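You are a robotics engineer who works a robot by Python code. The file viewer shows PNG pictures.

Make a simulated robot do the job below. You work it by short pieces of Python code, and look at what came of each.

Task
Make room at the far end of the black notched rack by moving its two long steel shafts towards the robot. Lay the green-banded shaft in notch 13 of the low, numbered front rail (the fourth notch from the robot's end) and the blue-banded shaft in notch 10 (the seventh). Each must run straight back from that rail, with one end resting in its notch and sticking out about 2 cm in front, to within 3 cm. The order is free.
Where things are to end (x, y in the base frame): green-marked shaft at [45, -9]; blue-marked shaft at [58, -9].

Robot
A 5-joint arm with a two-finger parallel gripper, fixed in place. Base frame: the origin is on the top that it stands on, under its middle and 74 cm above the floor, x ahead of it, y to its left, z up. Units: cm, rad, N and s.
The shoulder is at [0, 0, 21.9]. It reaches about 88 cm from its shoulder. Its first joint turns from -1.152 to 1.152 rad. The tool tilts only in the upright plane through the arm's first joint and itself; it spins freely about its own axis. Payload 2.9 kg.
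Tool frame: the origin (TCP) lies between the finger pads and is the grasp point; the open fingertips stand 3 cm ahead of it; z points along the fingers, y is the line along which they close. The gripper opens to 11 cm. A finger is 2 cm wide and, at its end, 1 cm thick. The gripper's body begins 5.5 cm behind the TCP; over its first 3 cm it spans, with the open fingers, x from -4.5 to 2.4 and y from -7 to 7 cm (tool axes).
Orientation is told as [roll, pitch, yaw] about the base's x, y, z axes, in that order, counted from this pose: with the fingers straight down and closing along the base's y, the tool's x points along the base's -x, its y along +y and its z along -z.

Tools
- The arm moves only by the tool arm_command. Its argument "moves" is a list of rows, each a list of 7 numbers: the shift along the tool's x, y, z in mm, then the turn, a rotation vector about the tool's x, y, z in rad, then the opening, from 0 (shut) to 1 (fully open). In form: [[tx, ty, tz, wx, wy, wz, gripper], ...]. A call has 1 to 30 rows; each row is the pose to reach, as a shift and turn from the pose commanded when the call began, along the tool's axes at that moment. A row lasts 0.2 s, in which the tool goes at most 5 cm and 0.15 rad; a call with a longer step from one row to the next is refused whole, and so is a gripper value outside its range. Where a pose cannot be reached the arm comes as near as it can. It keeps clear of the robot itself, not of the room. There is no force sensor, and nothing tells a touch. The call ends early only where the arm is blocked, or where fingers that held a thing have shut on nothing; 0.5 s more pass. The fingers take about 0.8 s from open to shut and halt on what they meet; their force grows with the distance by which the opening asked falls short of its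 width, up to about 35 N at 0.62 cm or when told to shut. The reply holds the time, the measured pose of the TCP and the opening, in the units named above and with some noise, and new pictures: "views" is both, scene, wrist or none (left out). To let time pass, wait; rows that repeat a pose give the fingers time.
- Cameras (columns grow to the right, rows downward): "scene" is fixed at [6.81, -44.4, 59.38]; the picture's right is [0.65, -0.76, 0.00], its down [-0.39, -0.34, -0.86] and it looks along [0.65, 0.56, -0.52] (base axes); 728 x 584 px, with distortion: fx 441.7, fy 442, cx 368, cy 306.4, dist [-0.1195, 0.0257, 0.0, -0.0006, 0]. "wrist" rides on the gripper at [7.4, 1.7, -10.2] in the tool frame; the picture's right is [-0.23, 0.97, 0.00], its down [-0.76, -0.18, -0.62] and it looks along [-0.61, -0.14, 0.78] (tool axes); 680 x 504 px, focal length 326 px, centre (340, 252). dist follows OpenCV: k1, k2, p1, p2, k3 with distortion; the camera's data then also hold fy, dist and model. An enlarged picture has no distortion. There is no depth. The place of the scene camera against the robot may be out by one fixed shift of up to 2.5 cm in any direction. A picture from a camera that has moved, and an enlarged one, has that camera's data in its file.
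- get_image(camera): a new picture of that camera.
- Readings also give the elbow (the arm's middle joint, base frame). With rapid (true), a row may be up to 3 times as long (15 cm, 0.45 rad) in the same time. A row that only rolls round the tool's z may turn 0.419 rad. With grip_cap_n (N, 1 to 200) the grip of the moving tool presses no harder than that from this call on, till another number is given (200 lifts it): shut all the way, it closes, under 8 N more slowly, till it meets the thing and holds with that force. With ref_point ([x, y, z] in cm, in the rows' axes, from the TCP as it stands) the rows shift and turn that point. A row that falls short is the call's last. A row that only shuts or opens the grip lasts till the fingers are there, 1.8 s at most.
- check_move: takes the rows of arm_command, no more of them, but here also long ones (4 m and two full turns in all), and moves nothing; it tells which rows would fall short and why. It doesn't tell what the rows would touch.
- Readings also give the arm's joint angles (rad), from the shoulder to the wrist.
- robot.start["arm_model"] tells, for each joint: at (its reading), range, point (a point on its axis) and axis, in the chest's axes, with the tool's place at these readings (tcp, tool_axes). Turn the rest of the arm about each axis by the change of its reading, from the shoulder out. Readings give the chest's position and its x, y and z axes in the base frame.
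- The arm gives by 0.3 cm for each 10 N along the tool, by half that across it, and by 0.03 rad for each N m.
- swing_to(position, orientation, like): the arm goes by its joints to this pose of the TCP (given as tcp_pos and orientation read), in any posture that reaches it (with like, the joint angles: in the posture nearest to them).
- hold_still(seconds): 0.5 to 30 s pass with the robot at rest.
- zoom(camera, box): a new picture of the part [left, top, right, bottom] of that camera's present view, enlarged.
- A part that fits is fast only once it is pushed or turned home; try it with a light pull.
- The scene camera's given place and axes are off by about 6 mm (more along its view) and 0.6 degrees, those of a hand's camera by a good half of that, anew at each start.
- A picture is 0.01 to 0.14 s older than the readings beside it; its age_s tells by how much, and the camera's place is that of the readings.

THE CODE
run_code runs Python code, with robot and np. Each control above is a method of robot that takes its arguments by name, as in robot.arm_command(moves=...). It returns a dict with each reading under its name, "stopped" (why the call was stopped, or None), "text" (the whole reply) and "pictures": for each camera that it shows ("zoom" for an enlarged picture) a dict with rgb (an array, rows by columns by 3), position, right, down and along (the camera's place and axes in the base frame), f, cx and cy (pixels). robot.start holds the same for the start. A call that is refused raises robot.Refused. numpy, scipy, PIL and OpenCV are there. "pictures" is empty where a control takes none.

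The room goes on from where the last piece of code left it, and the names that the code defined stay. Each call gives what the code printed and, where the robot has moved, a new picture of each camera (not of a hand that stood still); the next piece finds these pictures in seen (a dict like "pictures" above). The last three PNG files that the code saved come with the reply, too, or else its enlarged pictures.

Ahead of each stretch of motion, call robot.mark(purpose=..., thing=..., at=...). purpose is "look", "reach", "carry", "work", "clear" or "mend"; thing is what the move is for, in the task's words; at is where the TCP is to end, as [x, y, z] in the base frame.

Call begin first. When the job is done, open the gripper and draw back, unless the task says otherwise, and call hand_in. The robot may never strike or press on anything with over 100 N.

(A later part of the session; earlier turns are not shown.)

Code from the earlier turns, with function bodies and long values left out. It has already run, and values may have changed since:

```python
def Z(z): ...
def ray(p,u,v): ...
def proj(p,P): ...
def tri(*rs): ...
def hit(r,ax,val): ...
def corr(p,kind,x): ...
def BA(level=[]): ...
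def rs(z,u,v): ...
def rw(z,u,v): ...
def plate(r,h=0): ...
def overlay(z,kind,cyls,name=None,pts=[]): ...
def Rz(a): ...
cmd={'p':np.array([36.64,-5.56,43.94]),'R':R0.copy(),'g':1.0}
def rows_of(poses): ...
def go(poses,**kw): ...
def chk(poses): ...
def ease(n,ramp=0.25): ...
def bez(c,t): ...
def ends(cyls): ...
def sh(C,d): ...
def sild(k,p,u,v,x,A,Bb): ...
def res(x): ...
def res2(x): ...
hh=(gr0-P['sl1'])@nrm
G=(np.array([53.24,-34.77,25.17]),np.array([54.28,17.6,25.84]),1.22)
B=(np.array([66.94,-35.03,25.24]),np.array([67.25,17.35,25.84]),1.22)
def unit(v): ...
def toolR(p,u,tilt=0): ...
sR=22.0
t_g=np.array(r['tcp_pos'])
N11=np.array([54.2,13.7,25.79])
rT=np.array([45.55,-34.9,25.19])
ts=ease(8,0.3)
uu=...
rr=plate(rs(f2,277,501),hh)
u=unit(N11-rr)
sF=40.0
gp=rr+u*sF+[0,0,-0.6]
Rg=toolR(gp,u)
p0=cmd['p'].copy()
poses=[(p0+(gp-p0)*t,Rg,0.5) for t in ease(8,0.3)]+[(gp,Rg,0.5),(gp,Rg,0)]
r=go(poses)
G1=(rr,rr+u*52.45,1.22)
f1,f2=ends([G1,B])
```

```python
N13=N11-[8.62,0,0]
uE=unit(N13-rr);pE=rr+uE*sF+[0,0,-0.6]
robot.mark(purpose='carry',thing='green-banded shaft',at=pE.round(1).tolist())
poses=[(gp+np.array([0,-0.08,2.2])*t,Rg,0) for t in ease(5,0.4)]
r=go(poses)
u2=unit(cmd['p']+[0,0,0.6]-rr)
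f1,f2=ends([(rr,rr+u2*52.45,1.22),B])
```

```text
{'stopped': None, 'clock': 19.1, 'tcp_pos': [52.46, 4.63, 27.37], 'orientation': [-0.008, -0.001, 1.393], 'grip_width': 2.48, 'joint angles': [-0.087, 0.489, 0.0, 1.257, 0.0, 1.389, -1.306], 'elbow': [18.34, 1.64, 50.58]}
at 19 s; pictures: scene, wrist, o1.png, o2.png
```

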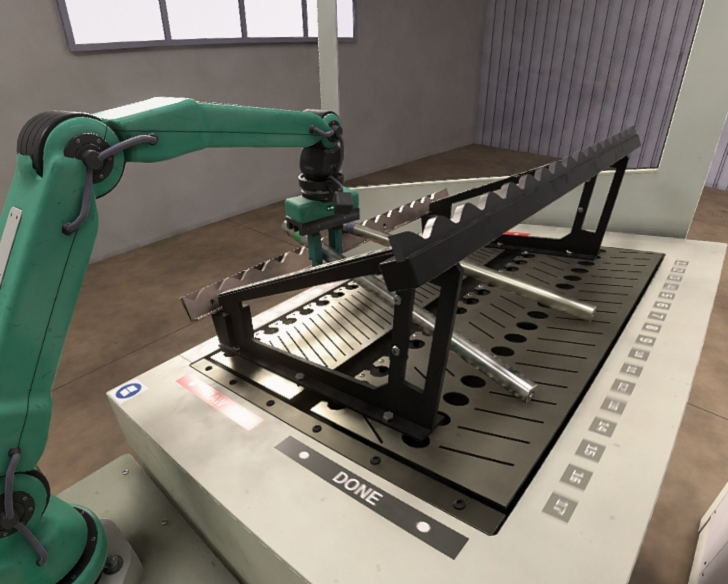

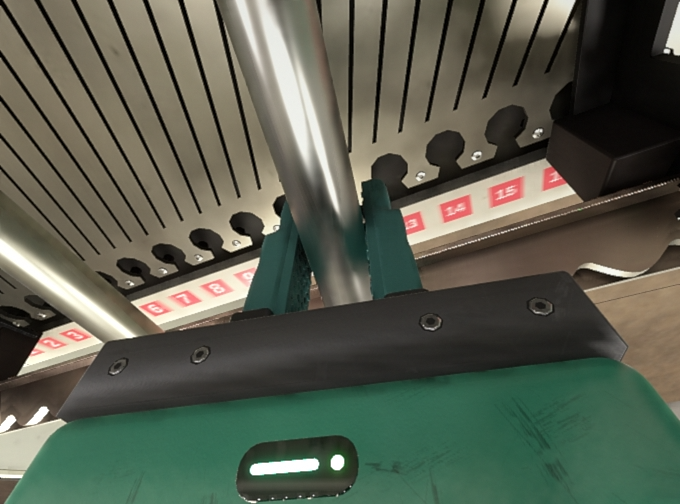

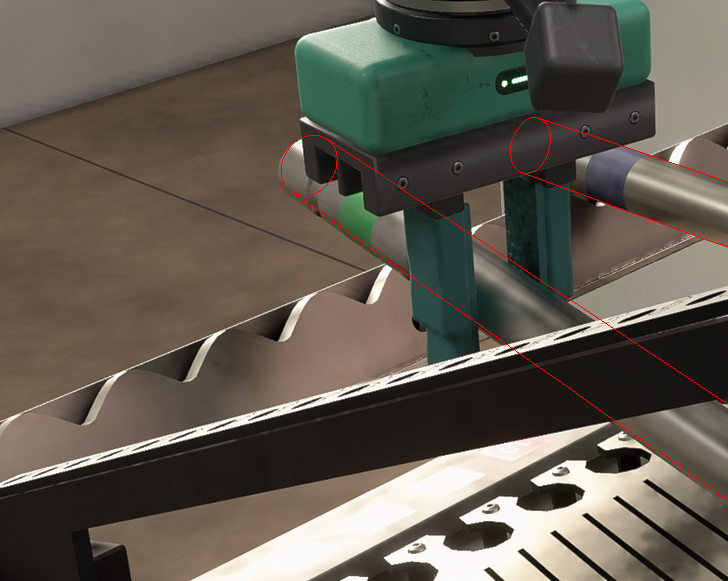

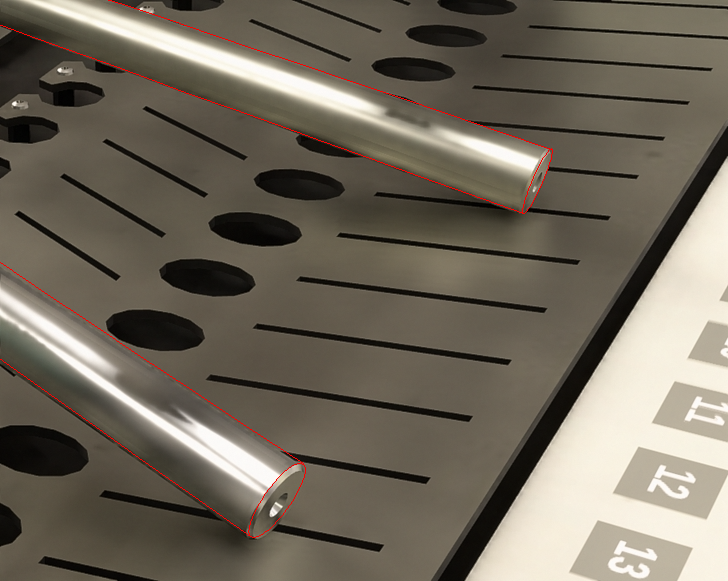

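```python
poses=[]
for t,h in zip([0.05,0.17,0.35,0.55,0.74,0.89,0.97,1,1,1,1,1],[2.2,2.2,2.2,2.2,2.2,2.15,1.95,1.55,1.0,0.5,0.15,0]):
    uu=unit(u+(uE-u)*t);p=rr+uu*sF+[0,-0.08-0.1*t,-0.6+h];poses.append((p,toolR(p,uu),0))
r=go(poses)
G2=(rr,rr+uE*52.45,1.22)
f1,f2=ends([G2,B])
```

```text
{'stopped': None, 'clock': 21.8, 'tcp_pos': [45.41, 4.97, 25.18], 'orientation': [-0.005, 0.001, 1.571], 'grip_width': 2.47, 'joint angles': [-0.11, 0.291, 0.0, 1.609, 0.0, 1.236, -1.461], 'elbow': [12.3, 1.3, 53.67]}
at 22 s; pictures: scene, wrist, o1.png, o2.png
```

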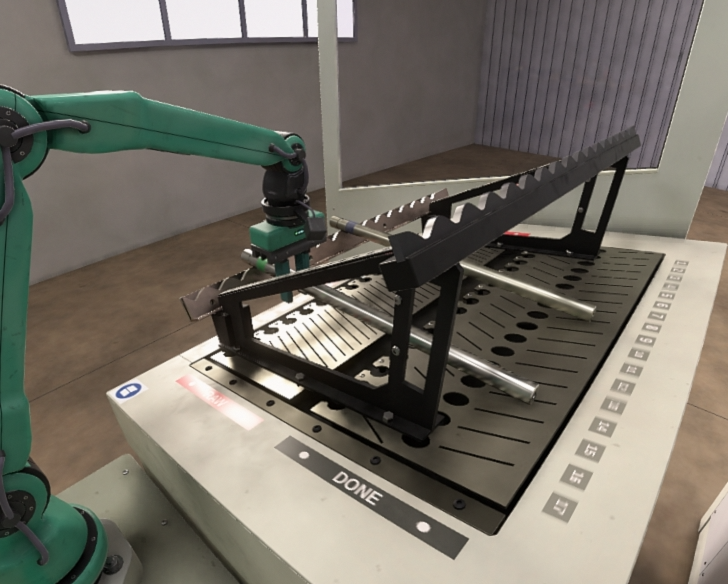

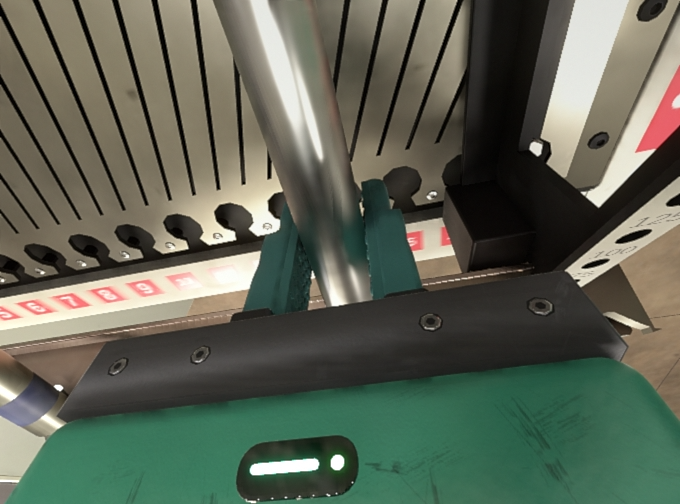

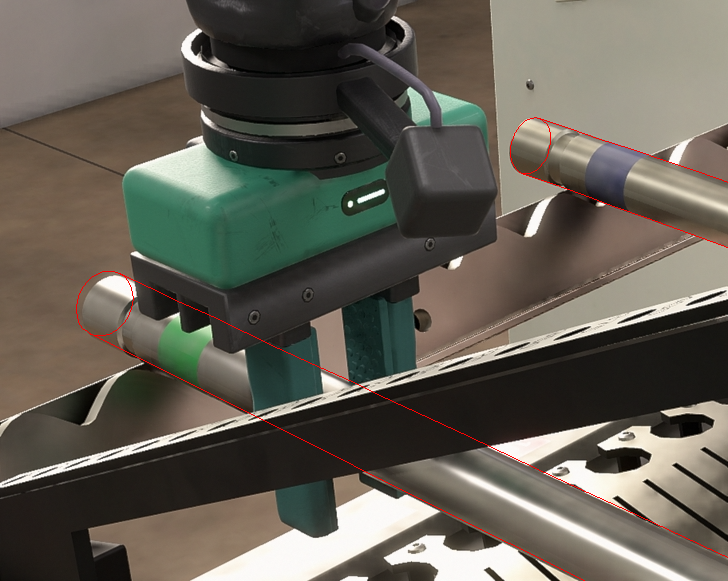

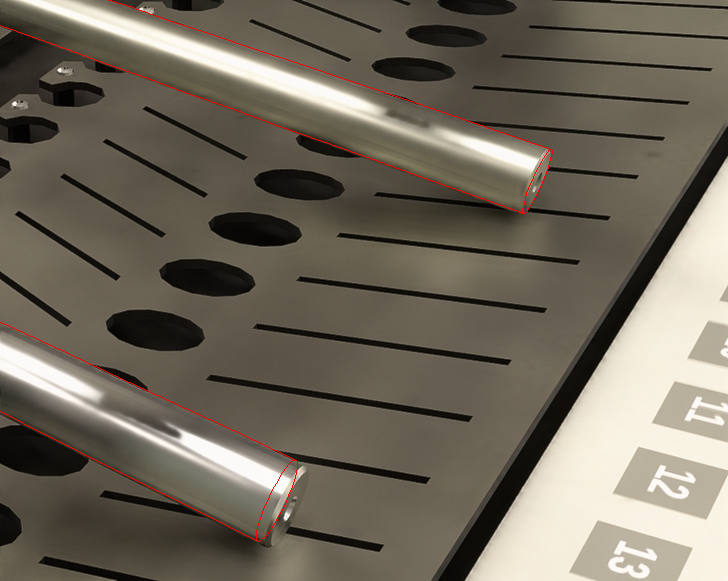

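```python
from scipy.interpolate import PchipInterpolator
TL=np.radians(28)
uB=unit(B[1]-B[0]);cB=B[0]+uB*sF
def grasp_pose(cpt,u,tilt=TL,deep=0.6):
    R=toolR(cpt,u,tilt);return cpt+R[:,2]*deep,R
gpB,RB=grasp_pose(cB,uB)
p0=cmd['p'].copy();Rc=cmd['R'].copy()
wp=np.array([p0,p0+[0,0,4],p0+[1.5,0,7.0],(p0+gpB)/2+[-1.5,0,8.5],gpB-RB[:,2]*7.5+[-0.6,0,0],gpB-RB[:,2]*4,gpB])
sL=np.r_[0,np.cumsum(np.linalg.norm(np.diff(wp,axis=0),axis=1))];sL/=sL[-1]
f=PchipInterpolator(sL,wp);ft=PchipInterpolator([0,sL[1],sL[4],1],[0,0,TL,TL])
poses=[(f(t),toolR(f(t),uB,float(ft(t))),0.5) for t in ease(15,0.3)]
def clear(poses,C):
    a=unit(C[1]-C[0]);m=[]
    for p,R,g in poses:
        q=np.array([p+R@[0,sg*(g*5.5+e),z] for sg in(-1,1) for e in(0,1) for z in np.linspace(-5,3,17)])
        m.append(np.linalg.norm(np.cross(q-C[0],a),axis=1).min()-C[2])
    return np.round(m,1)
dense=[(f(t),toolR(f(t),uB,float(ft(t))),0.5) for t in np.linspace(0,1,80)]
cg,cb=clear(dense,G2).min(),clear(dense,B).min();print(cg,cb)
chk(poses)
assert min(cg,cb)>1.0
robot.mark(purpose='clear',thing='green-banded shaft',at=p0.round(1).tolist())
r=go([(p0,Rc,0.5)])
robot.mark(purpose='reach',thing='blue-banded shaft',at=gpB.round(1).tolist())
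r=go(poses,views='wrist');print(gpB)
f1,f2=ends([G2,B]);overlay(r['pictures']['wrist'],'w',[G2,B],'o3.png')
```

```text
1.5 1.5
every row is in reach
{'stopped': None, 'clock': 22.8, 'tcp_pos': [45.66, 4.89, 25.07], 'orientation': [-0.008, 0.0, 1.571], 'grip_width': 5.48, 'joint angles': [-0.108, 0.293, 0.0, 1.607, 0.0, 1.234, -1.463], 'elbow': [12.4, 1.25, 54.03]}
{'stopped': None, 'clock': 26.2, 'tcp_pos': [67.34, 5.09, 25.53], 'orientation': [-0.487, -0.033, 1.581], 'grip_width': 5.48, 'joint angles': [-0.075, 0.698, 0.0, 1.045, 0.0, 0.909, -1.497], 'elbow': [24.23, 1.63, 46.1]}
[67.458  4.987 25.168]
at 26 s; pictures: scene, wrist, o1.png, o2.png, o3.png
```

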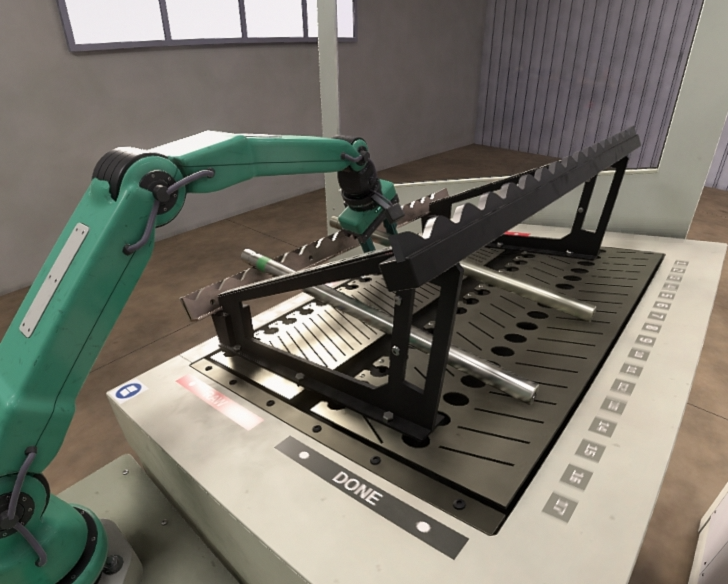

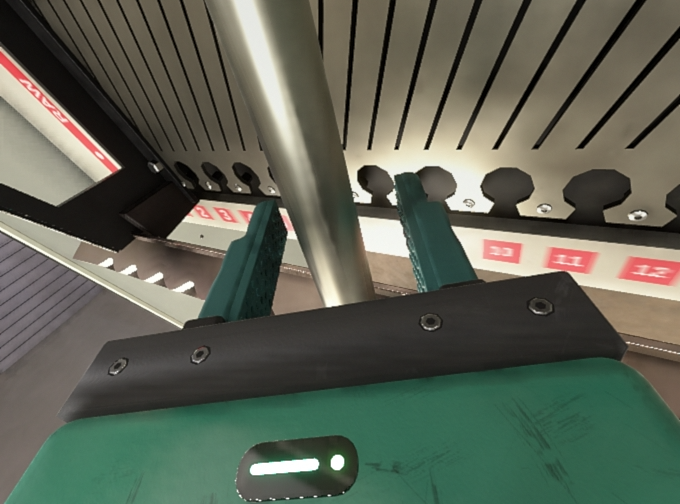

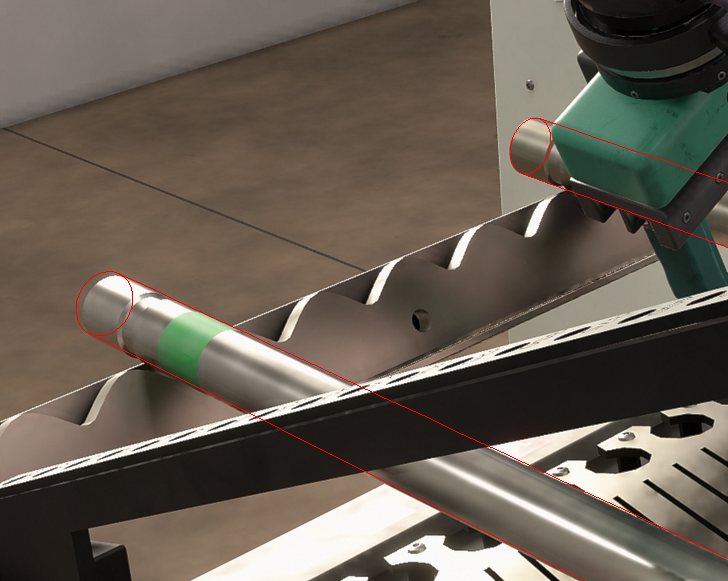

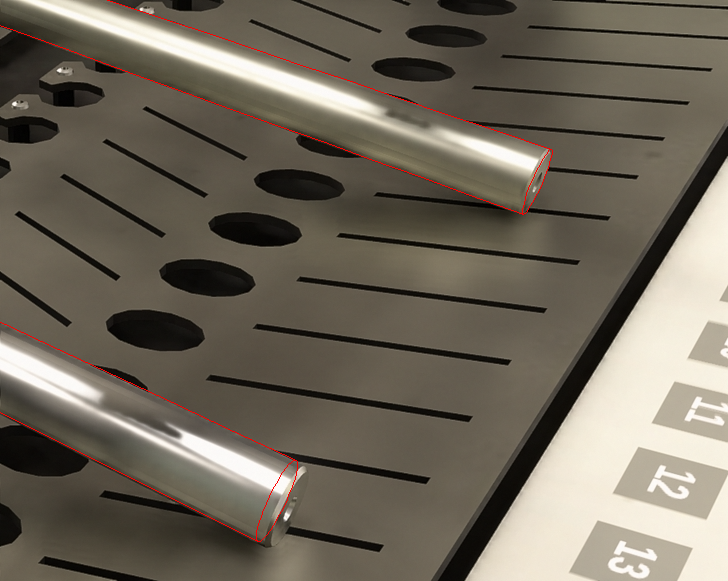

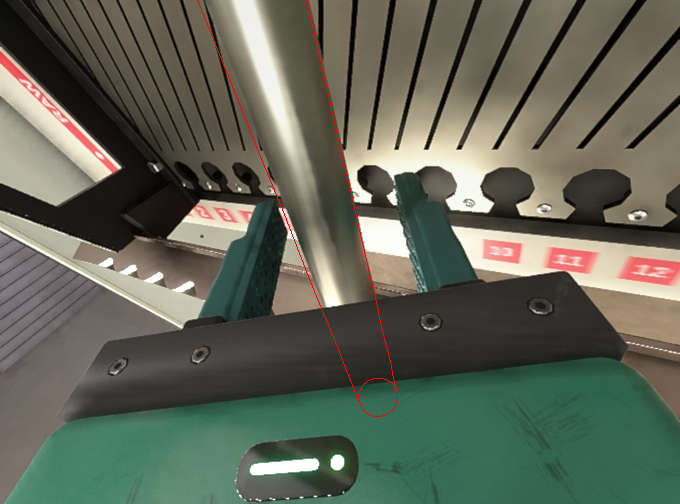

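```python
r=go([(gpB,RB,0)])
assert 2.2<r['grip_width']<2.7
N8=N11+[12.96,0,0];N10=N11+[4.32,0,0]
uE=unit(N10-B[0]);pE,_=grasp_pose(B[0]+uE*sF,uE)
robot.mark(purpose='carry',thing='blue-banded shaft',at=pE.round(1).tolist())
def front_pose(t,h):
    uu=unit(unit(uB+(uE-uB)*t)*sF+[0,0,h]);p,R=grasp_pose(B[0]+uu*sF,uu);return (p,R,0),uu
r=go([front_pose(0,2.2*t)[0] for t in ease(5,0.4)])
u2=front_pose(0,2.2)[1]
f1,f2=ends([G2,(B[0],B[0]+u2*52.4,1.22)])
```

```text
{'stopped': None, 'clock': 27.0, 'tcp_pos': [67.43, 5.14, 25.4], 'orientation': [-0.49, -0.035, 1.583], 'grip_width': 2.47, 'joint angles': [-0.075, 0.698, 0.0, 1.044, 0.0, 0.908, -1.497], 'elbow': [24.23, 1.63, 46.1]}
{'stopped': None, 'clock': 28.6, 'tcp_pos': [67.21, 5.28, 27.5], 'orientation': [-0.49, -0.048, 1.556], 'grip_width': 2.47, 'joint angles': [-0.079, 0.688, 0.0, 1.002, 0.0, 0.958, -1.466], 'elbow': [23.88, 1.71, 46.27]}
at 29 s; pictures: scene, wrist, o1.png, o2.png
```

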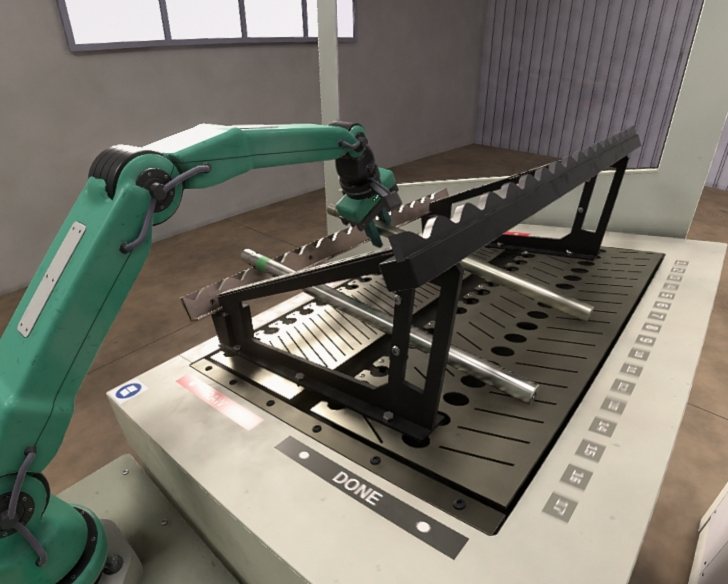

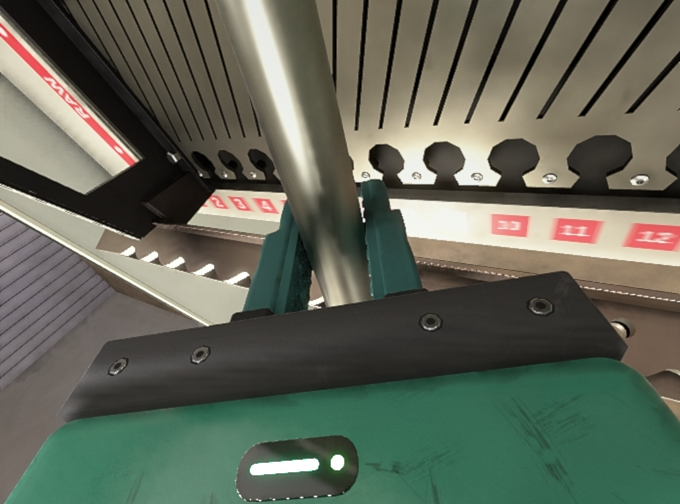

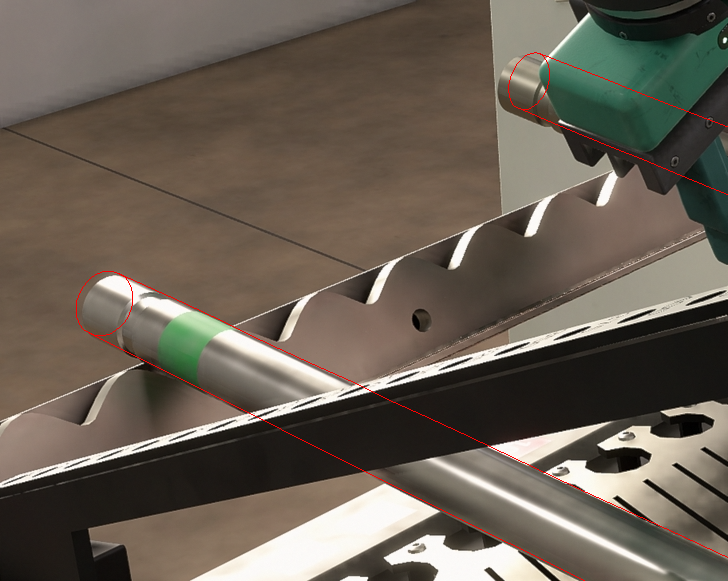

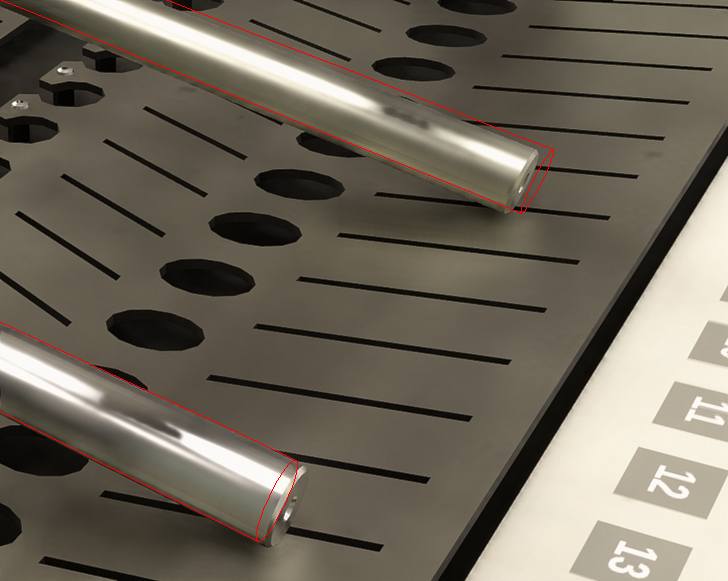

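```python
poses=[front_pose(t,h)[0] for t,h in zip([0.05,0.17,0.35,0.55,0.74,0.89,0.97,1,1,1,1,1],[2.2,2.2,2.2,2.2,2.2,2.15,1.95,1.55,1.0,0.5,0.15,0])]
r=go(poses);print(cmd['p'])
B1=(B[0],B[0]+uE*52.4,1.22)
f1,f2=ends([G2,B1])
```

```text
{'stopped': None, 'clock': 31.5, 'tcp_pos': [60.31, 4.28, 25.44], 'orientation': [-0.492, 0.04, 1.716], 'grip_width': 2.47, 'joint angles': [-0.072, 0.463, 0.0, 1.426, 0.0, 0.759, -1.655], 'elbow': [17.5, 1.59, 51.19]}
[60.411  4.404 25.155]
at 32 s; pictures: scene, wrist, o1.png, o2.png
```

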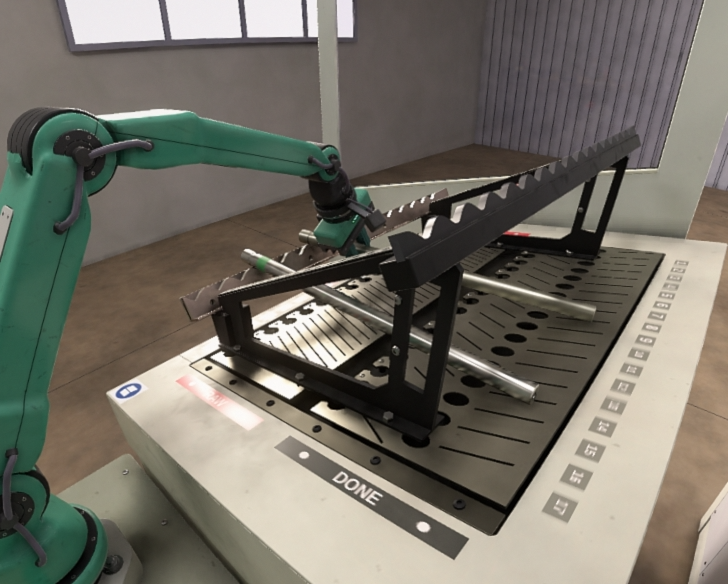

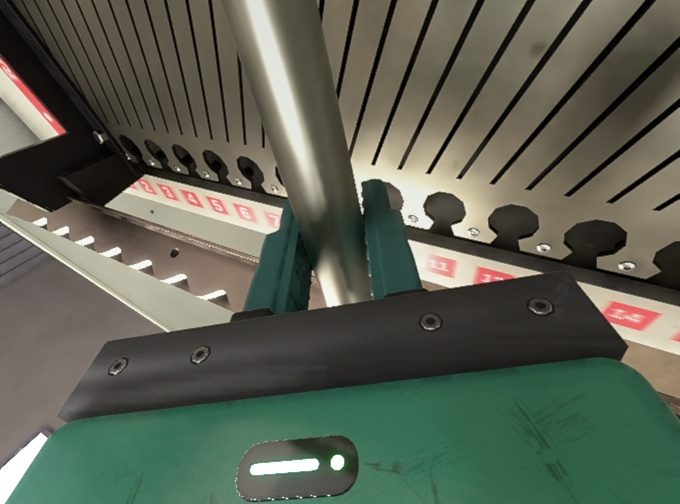

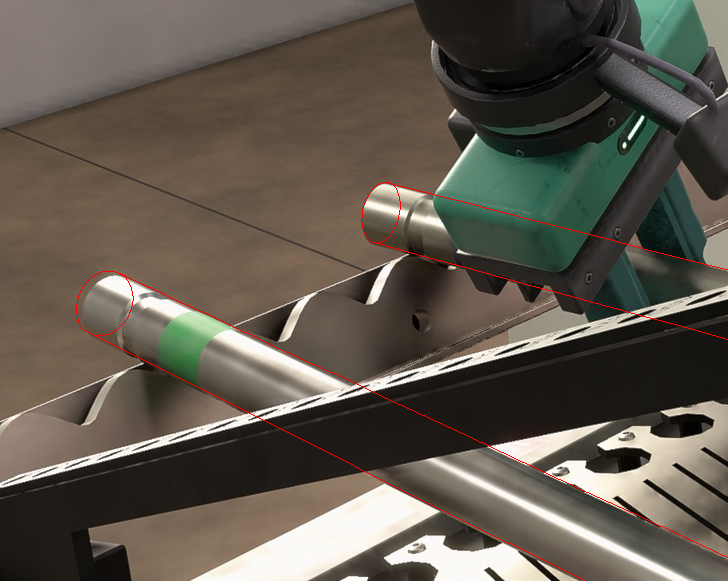

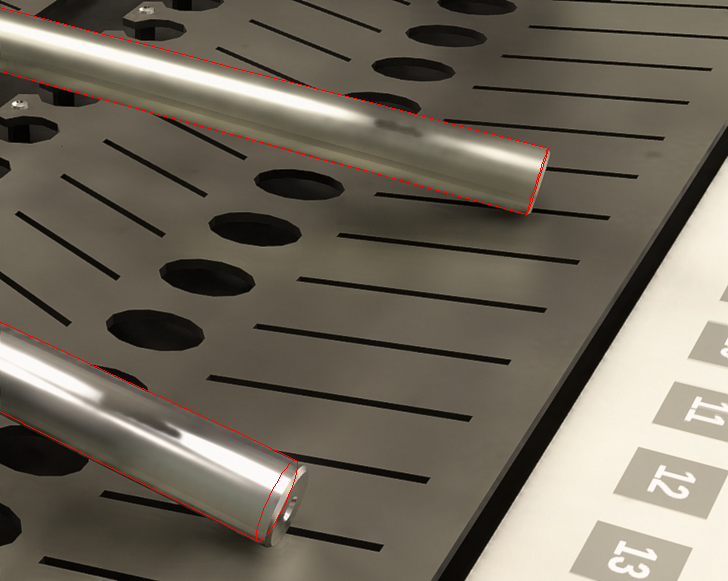

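```python
sR=21.5
gp,Rg=grasp_pose(B[0]+uE*sR,uE);print('camera',gp+Rg@[7.4,1.7,-10.2])
poses=[(cmd['p'].copy(),cmd['R'],0.5)]+[(*grasp_pose(B[0]+uE*(sF+(sR-sF)*t),uE),0.5) for t in ease(8,0.3)]+[(gp,Rg,0.5),(gp,Rg,0)]
chk(poses)
robot.mark(purpose='reach',thing='blue-banded shaft',at=gp.round(1).tolist())
r=go(poses);print(gp)
f1,f2=ends([G2,B1])
```

```text
camera [ 58.01  -20.414  34.361]
every row is in reach
{'stopped': None, 'clock': 34.7, 'tcp_pos': [63.57, -14.03, 25.15], 'orientation': [-0.471, 0.16, 1.659], 'grip_width': 2.47, 'joint angles': [0.216, 0.609, 0.0, 1.203, 0.0, 0.834, -1.915], 'elbow': [21.42, -4.56, 48.18]}
[ 63.555 -13.905  24.949]
at 35 s; pictures: scene, wrist, o1.png, o2.png
```

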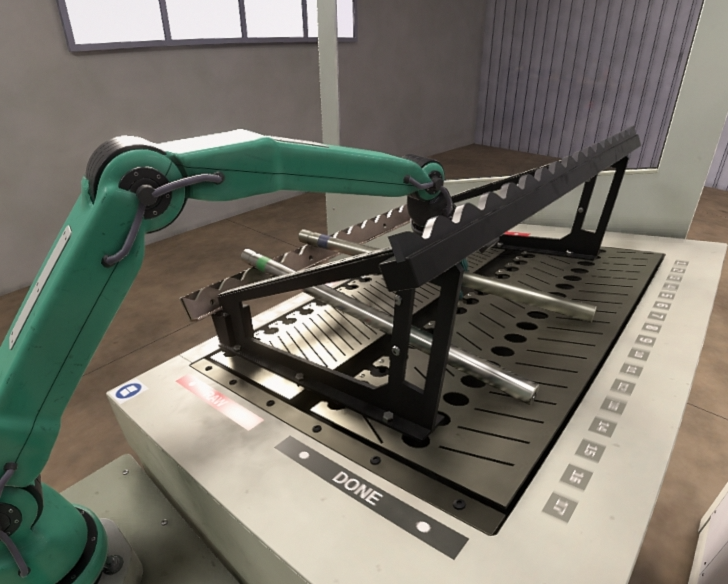

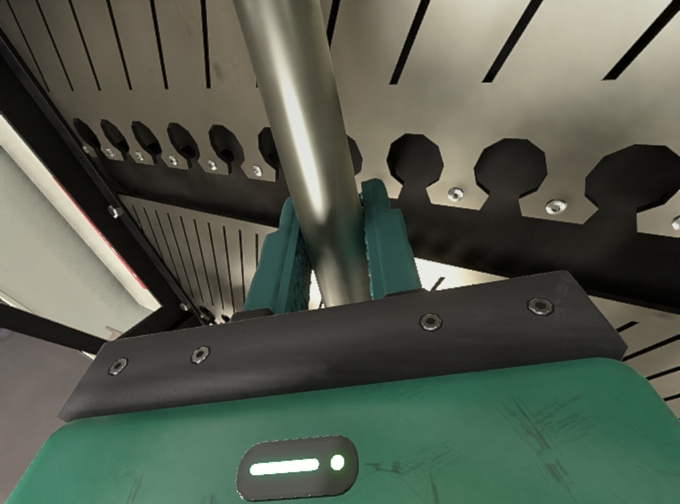

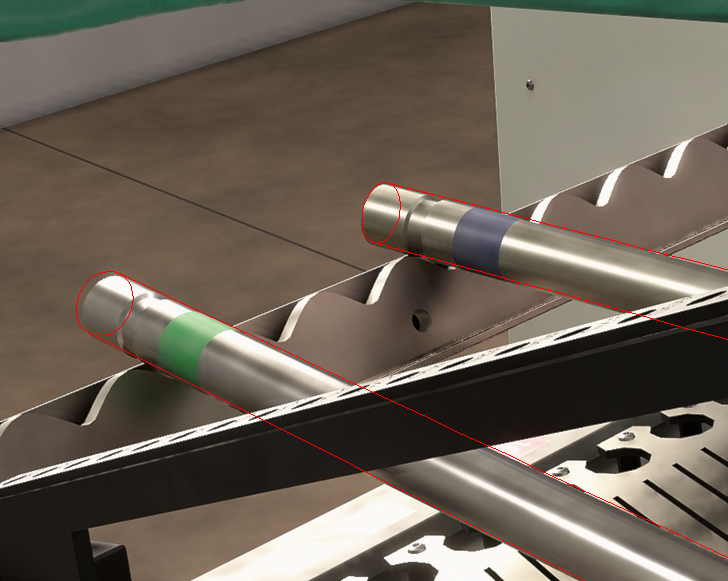

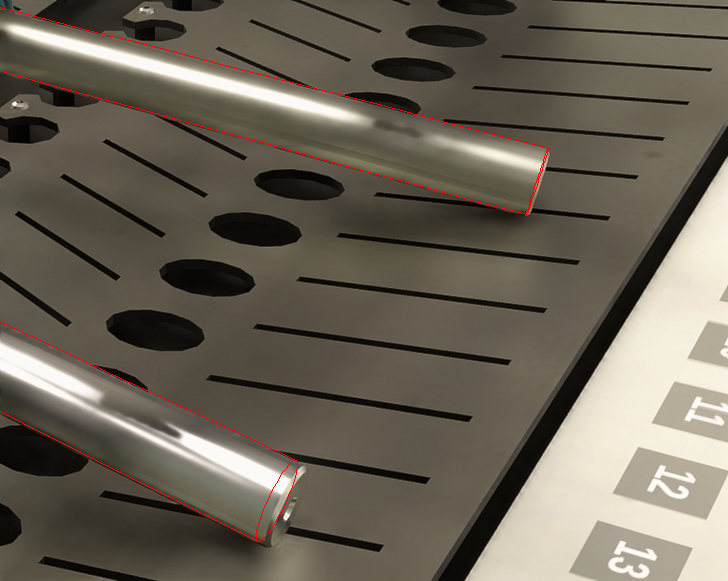

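```python
rT=np.array([58.38,-35.0,25.23]);poses=[]
for t,h in zip([0,0,0.05,0.17,0.35,0.55,0.74,0.89,0.97,1,1,1,1],[0.4,1.1,1.6,1.7,1.7,1.7,1.7,1.7,1.5,1.1,0.6,0.2,0]):
    Rr=B[0]+(rT-B[0])*t+[0,0,h];uu=unit(N10-Rr);poses.append((*grasp_pose(Rr+uu*sR,uu),0))
robot.mark(purpose='carry',thing='blue-banded shaft',at=poses[-1][0].round(1).tolist())
r=go(poses);print(cmd['p'])
B2=(rT,rT+uu*52.4,1.22)
f1,f2=ends([G2,B2])
```

```text
{'stopped': None, 'clock': 37.5, 'tcp_pos': [58.72, -13.63, 25.1], 'orientation': [-0.489, 0.095, 1.522], 'grip_width': 2.47, 'joint angles': [0.227, 0.456, 0.0, 1.445, 0.0, 0.744, -1.772], 'elbow': [17.06, -3.83, 51.18]}
[ 58.716 -13.565  24.947]
at 37 s; pictures: scene, wrist, o1.png, o2.png
```

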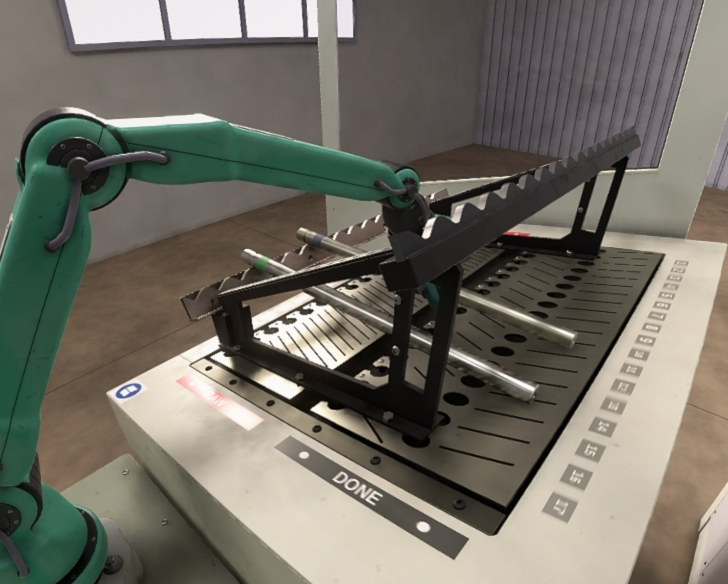

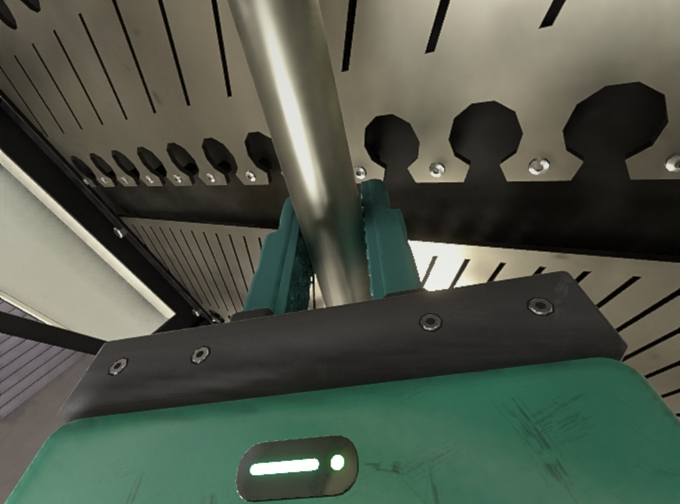

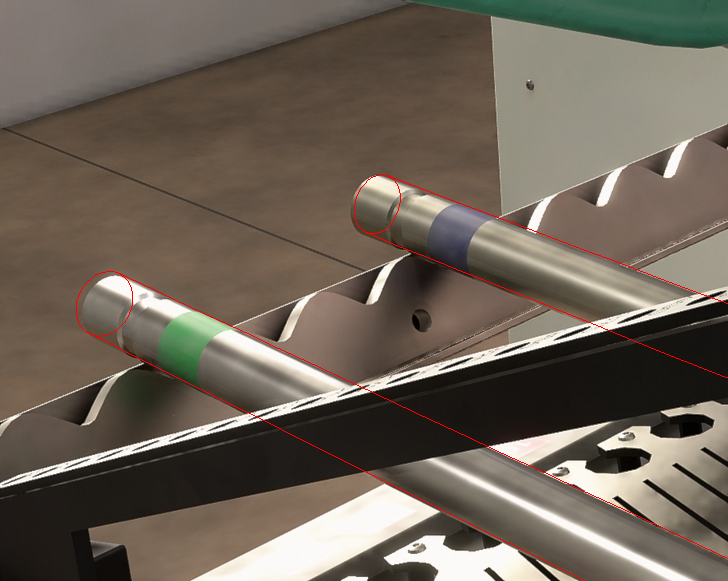

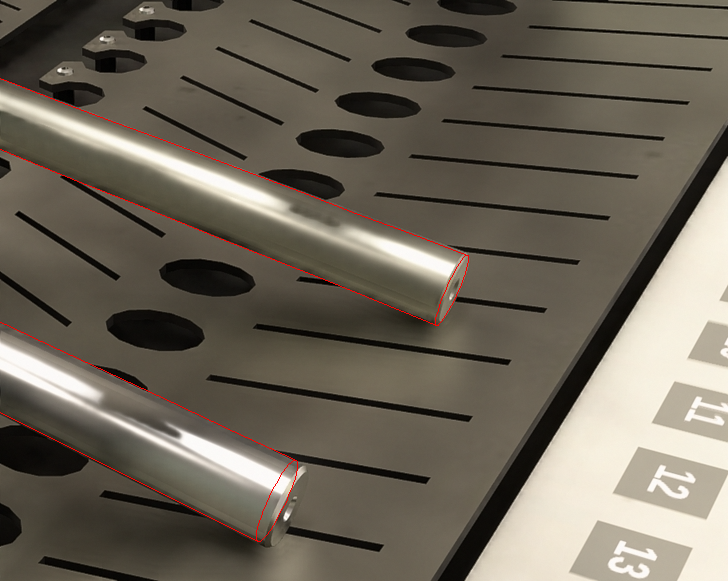

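```python
p0=cmd['p'].copy();Rc=cmd['R'].copy();pe=np.array([53.0,-6.0,44.0])
ctrl=[p0,p0-Rc[:,2]*8+[0,1.5,0],pe]
poses=[(p0,Rc,0.5)]+[(bez(ctrl,t),toolR(bez(ctrl,t),uu,TL*(1-0.7*t*t)),0.5+0.5*t) for t in ease(9,0.3)]
print(clear(poses,B2),clear(poses,G2),[ (p+R@[7.4,1.7,-10.2]).round(1).tolist() for p,R,g in poses])
robot.mark(purpose='clear',thing='blue-banded shaft',at=pe.tolist())
r=go(poses)
f1,f2=ends([G2,B2])
f3=robot.zoom(camera='scene',box=[170,190,370,340])
print('rear ends',plate(rs(f2,289,508),hh),plate(rs(f2,454,291),hh))
```

```text
[ 1.5  1.6  1.8  2.2  4.   6.8  9.9 12.7 14.5 15.1] [ 6.7  6.6  6.3  6.1  6.   6.   7.7 10.5 12.7 13.4] [[52.1, -19.8, 33.8], [51.9, -19.7, 34.3], [51.3, -19.3, 35.6], [50.5, -18.5, 38.0], [49.9, -17.6, 40.9], [49.5, -16.6, 44.1], [49.4, -15.5, 47.6], [49.5, -14.3, 51.0], [49.7, -13.5, 53.2], [49.8, -13.2, 54.0]]
{'stopped': None, 'clock': 40.2, 'tcp_pos': [52.86, -5.95, 43.96], 'orientation': [-0.147, 0.017, 1.565], 'grip_width': 10.88, 'joint angles': [0.112, 0.501, 0.0, 0.749, 0.0, 1.742, -1.676], 'elbow': [18.88, -2.14, 50.41]}
rear ends [ 45.26 -35.11  25.23] [ 58.41 -35.05  25.22]
at 40 s; pictures: scene, wrist, o1.png, o2.png
```

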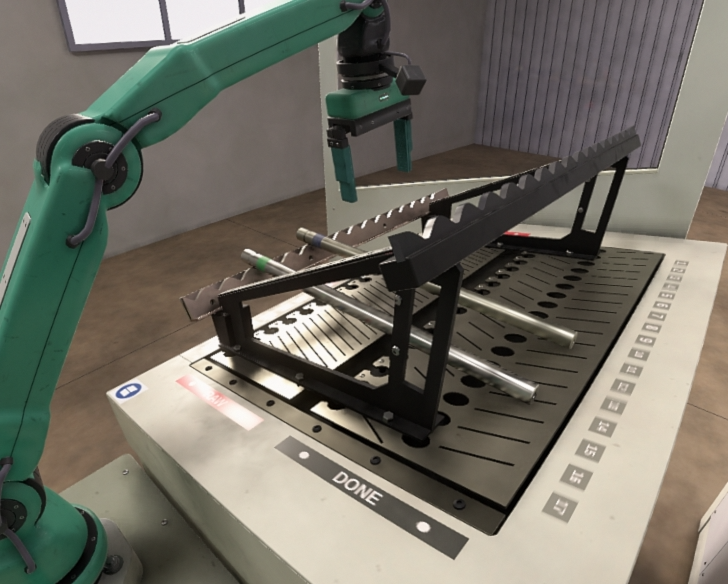

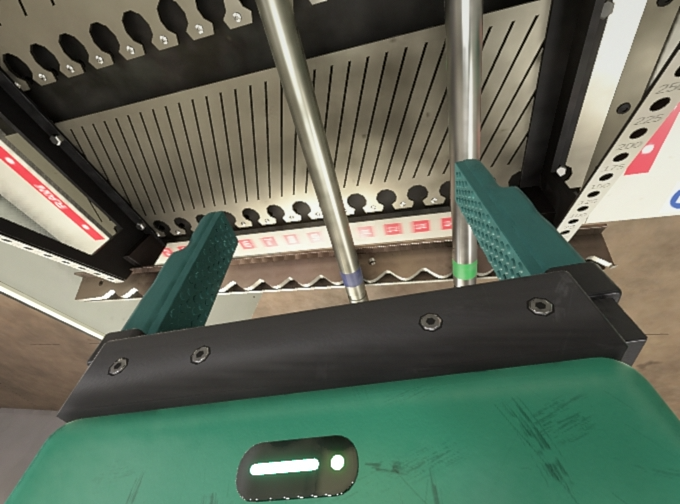

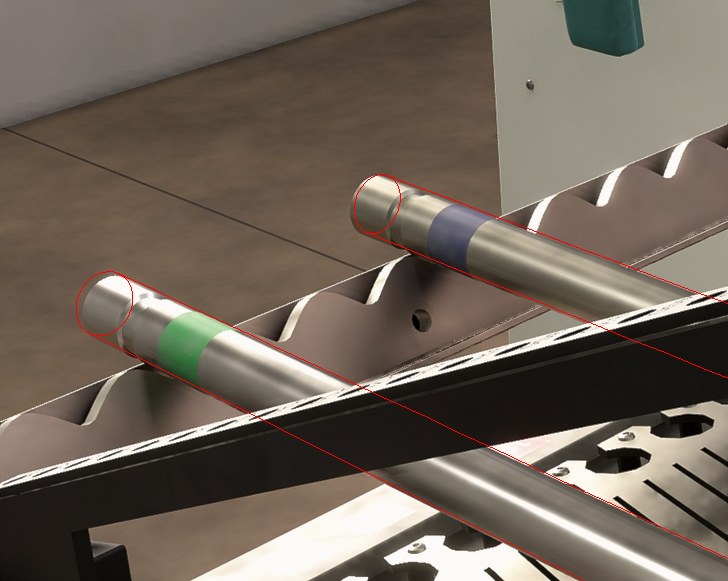

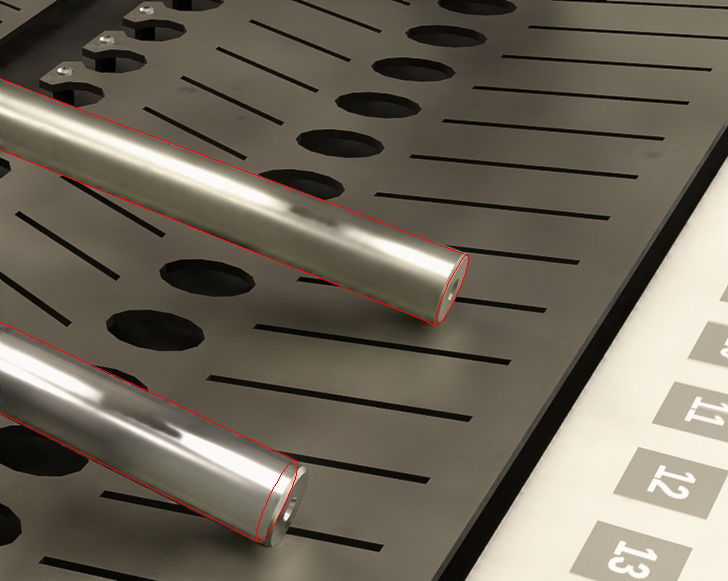

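```python
f3=robot.zoom(camera='scene',box=[170,190,370,340]);f4=robot.zoom(camera='wrist',box=[320,180,520,330])
```

```text
at 40 s; pictures: 088_zoom.png, 089_zoom.png
```

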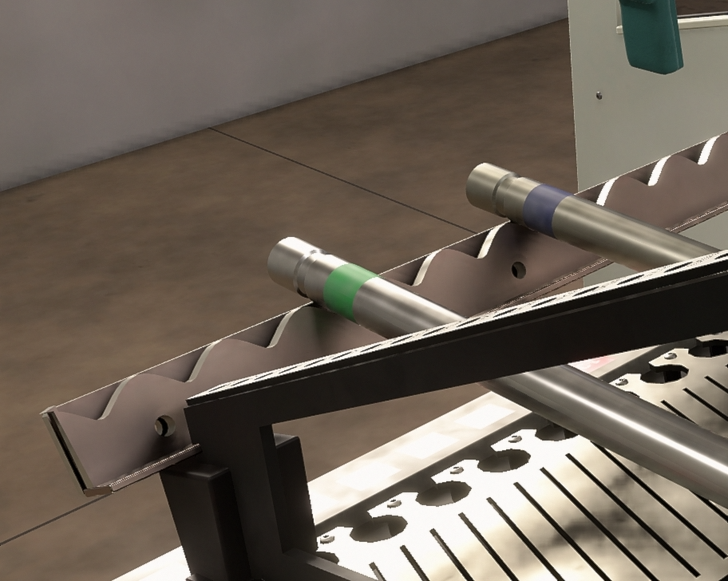

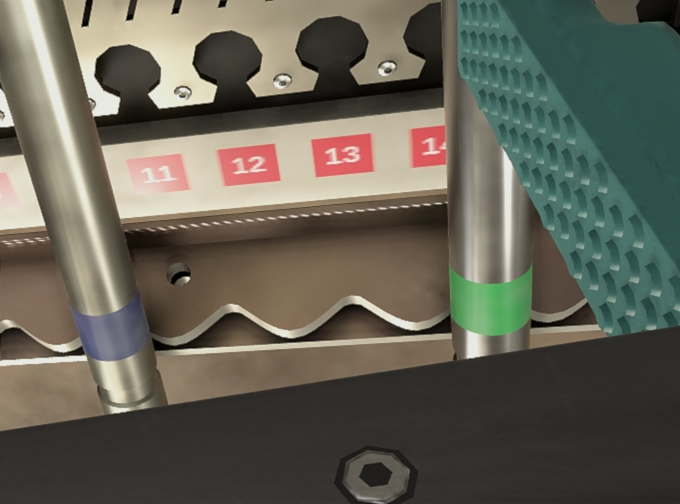

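Request:
hand_in()

```text
Handed in.
```

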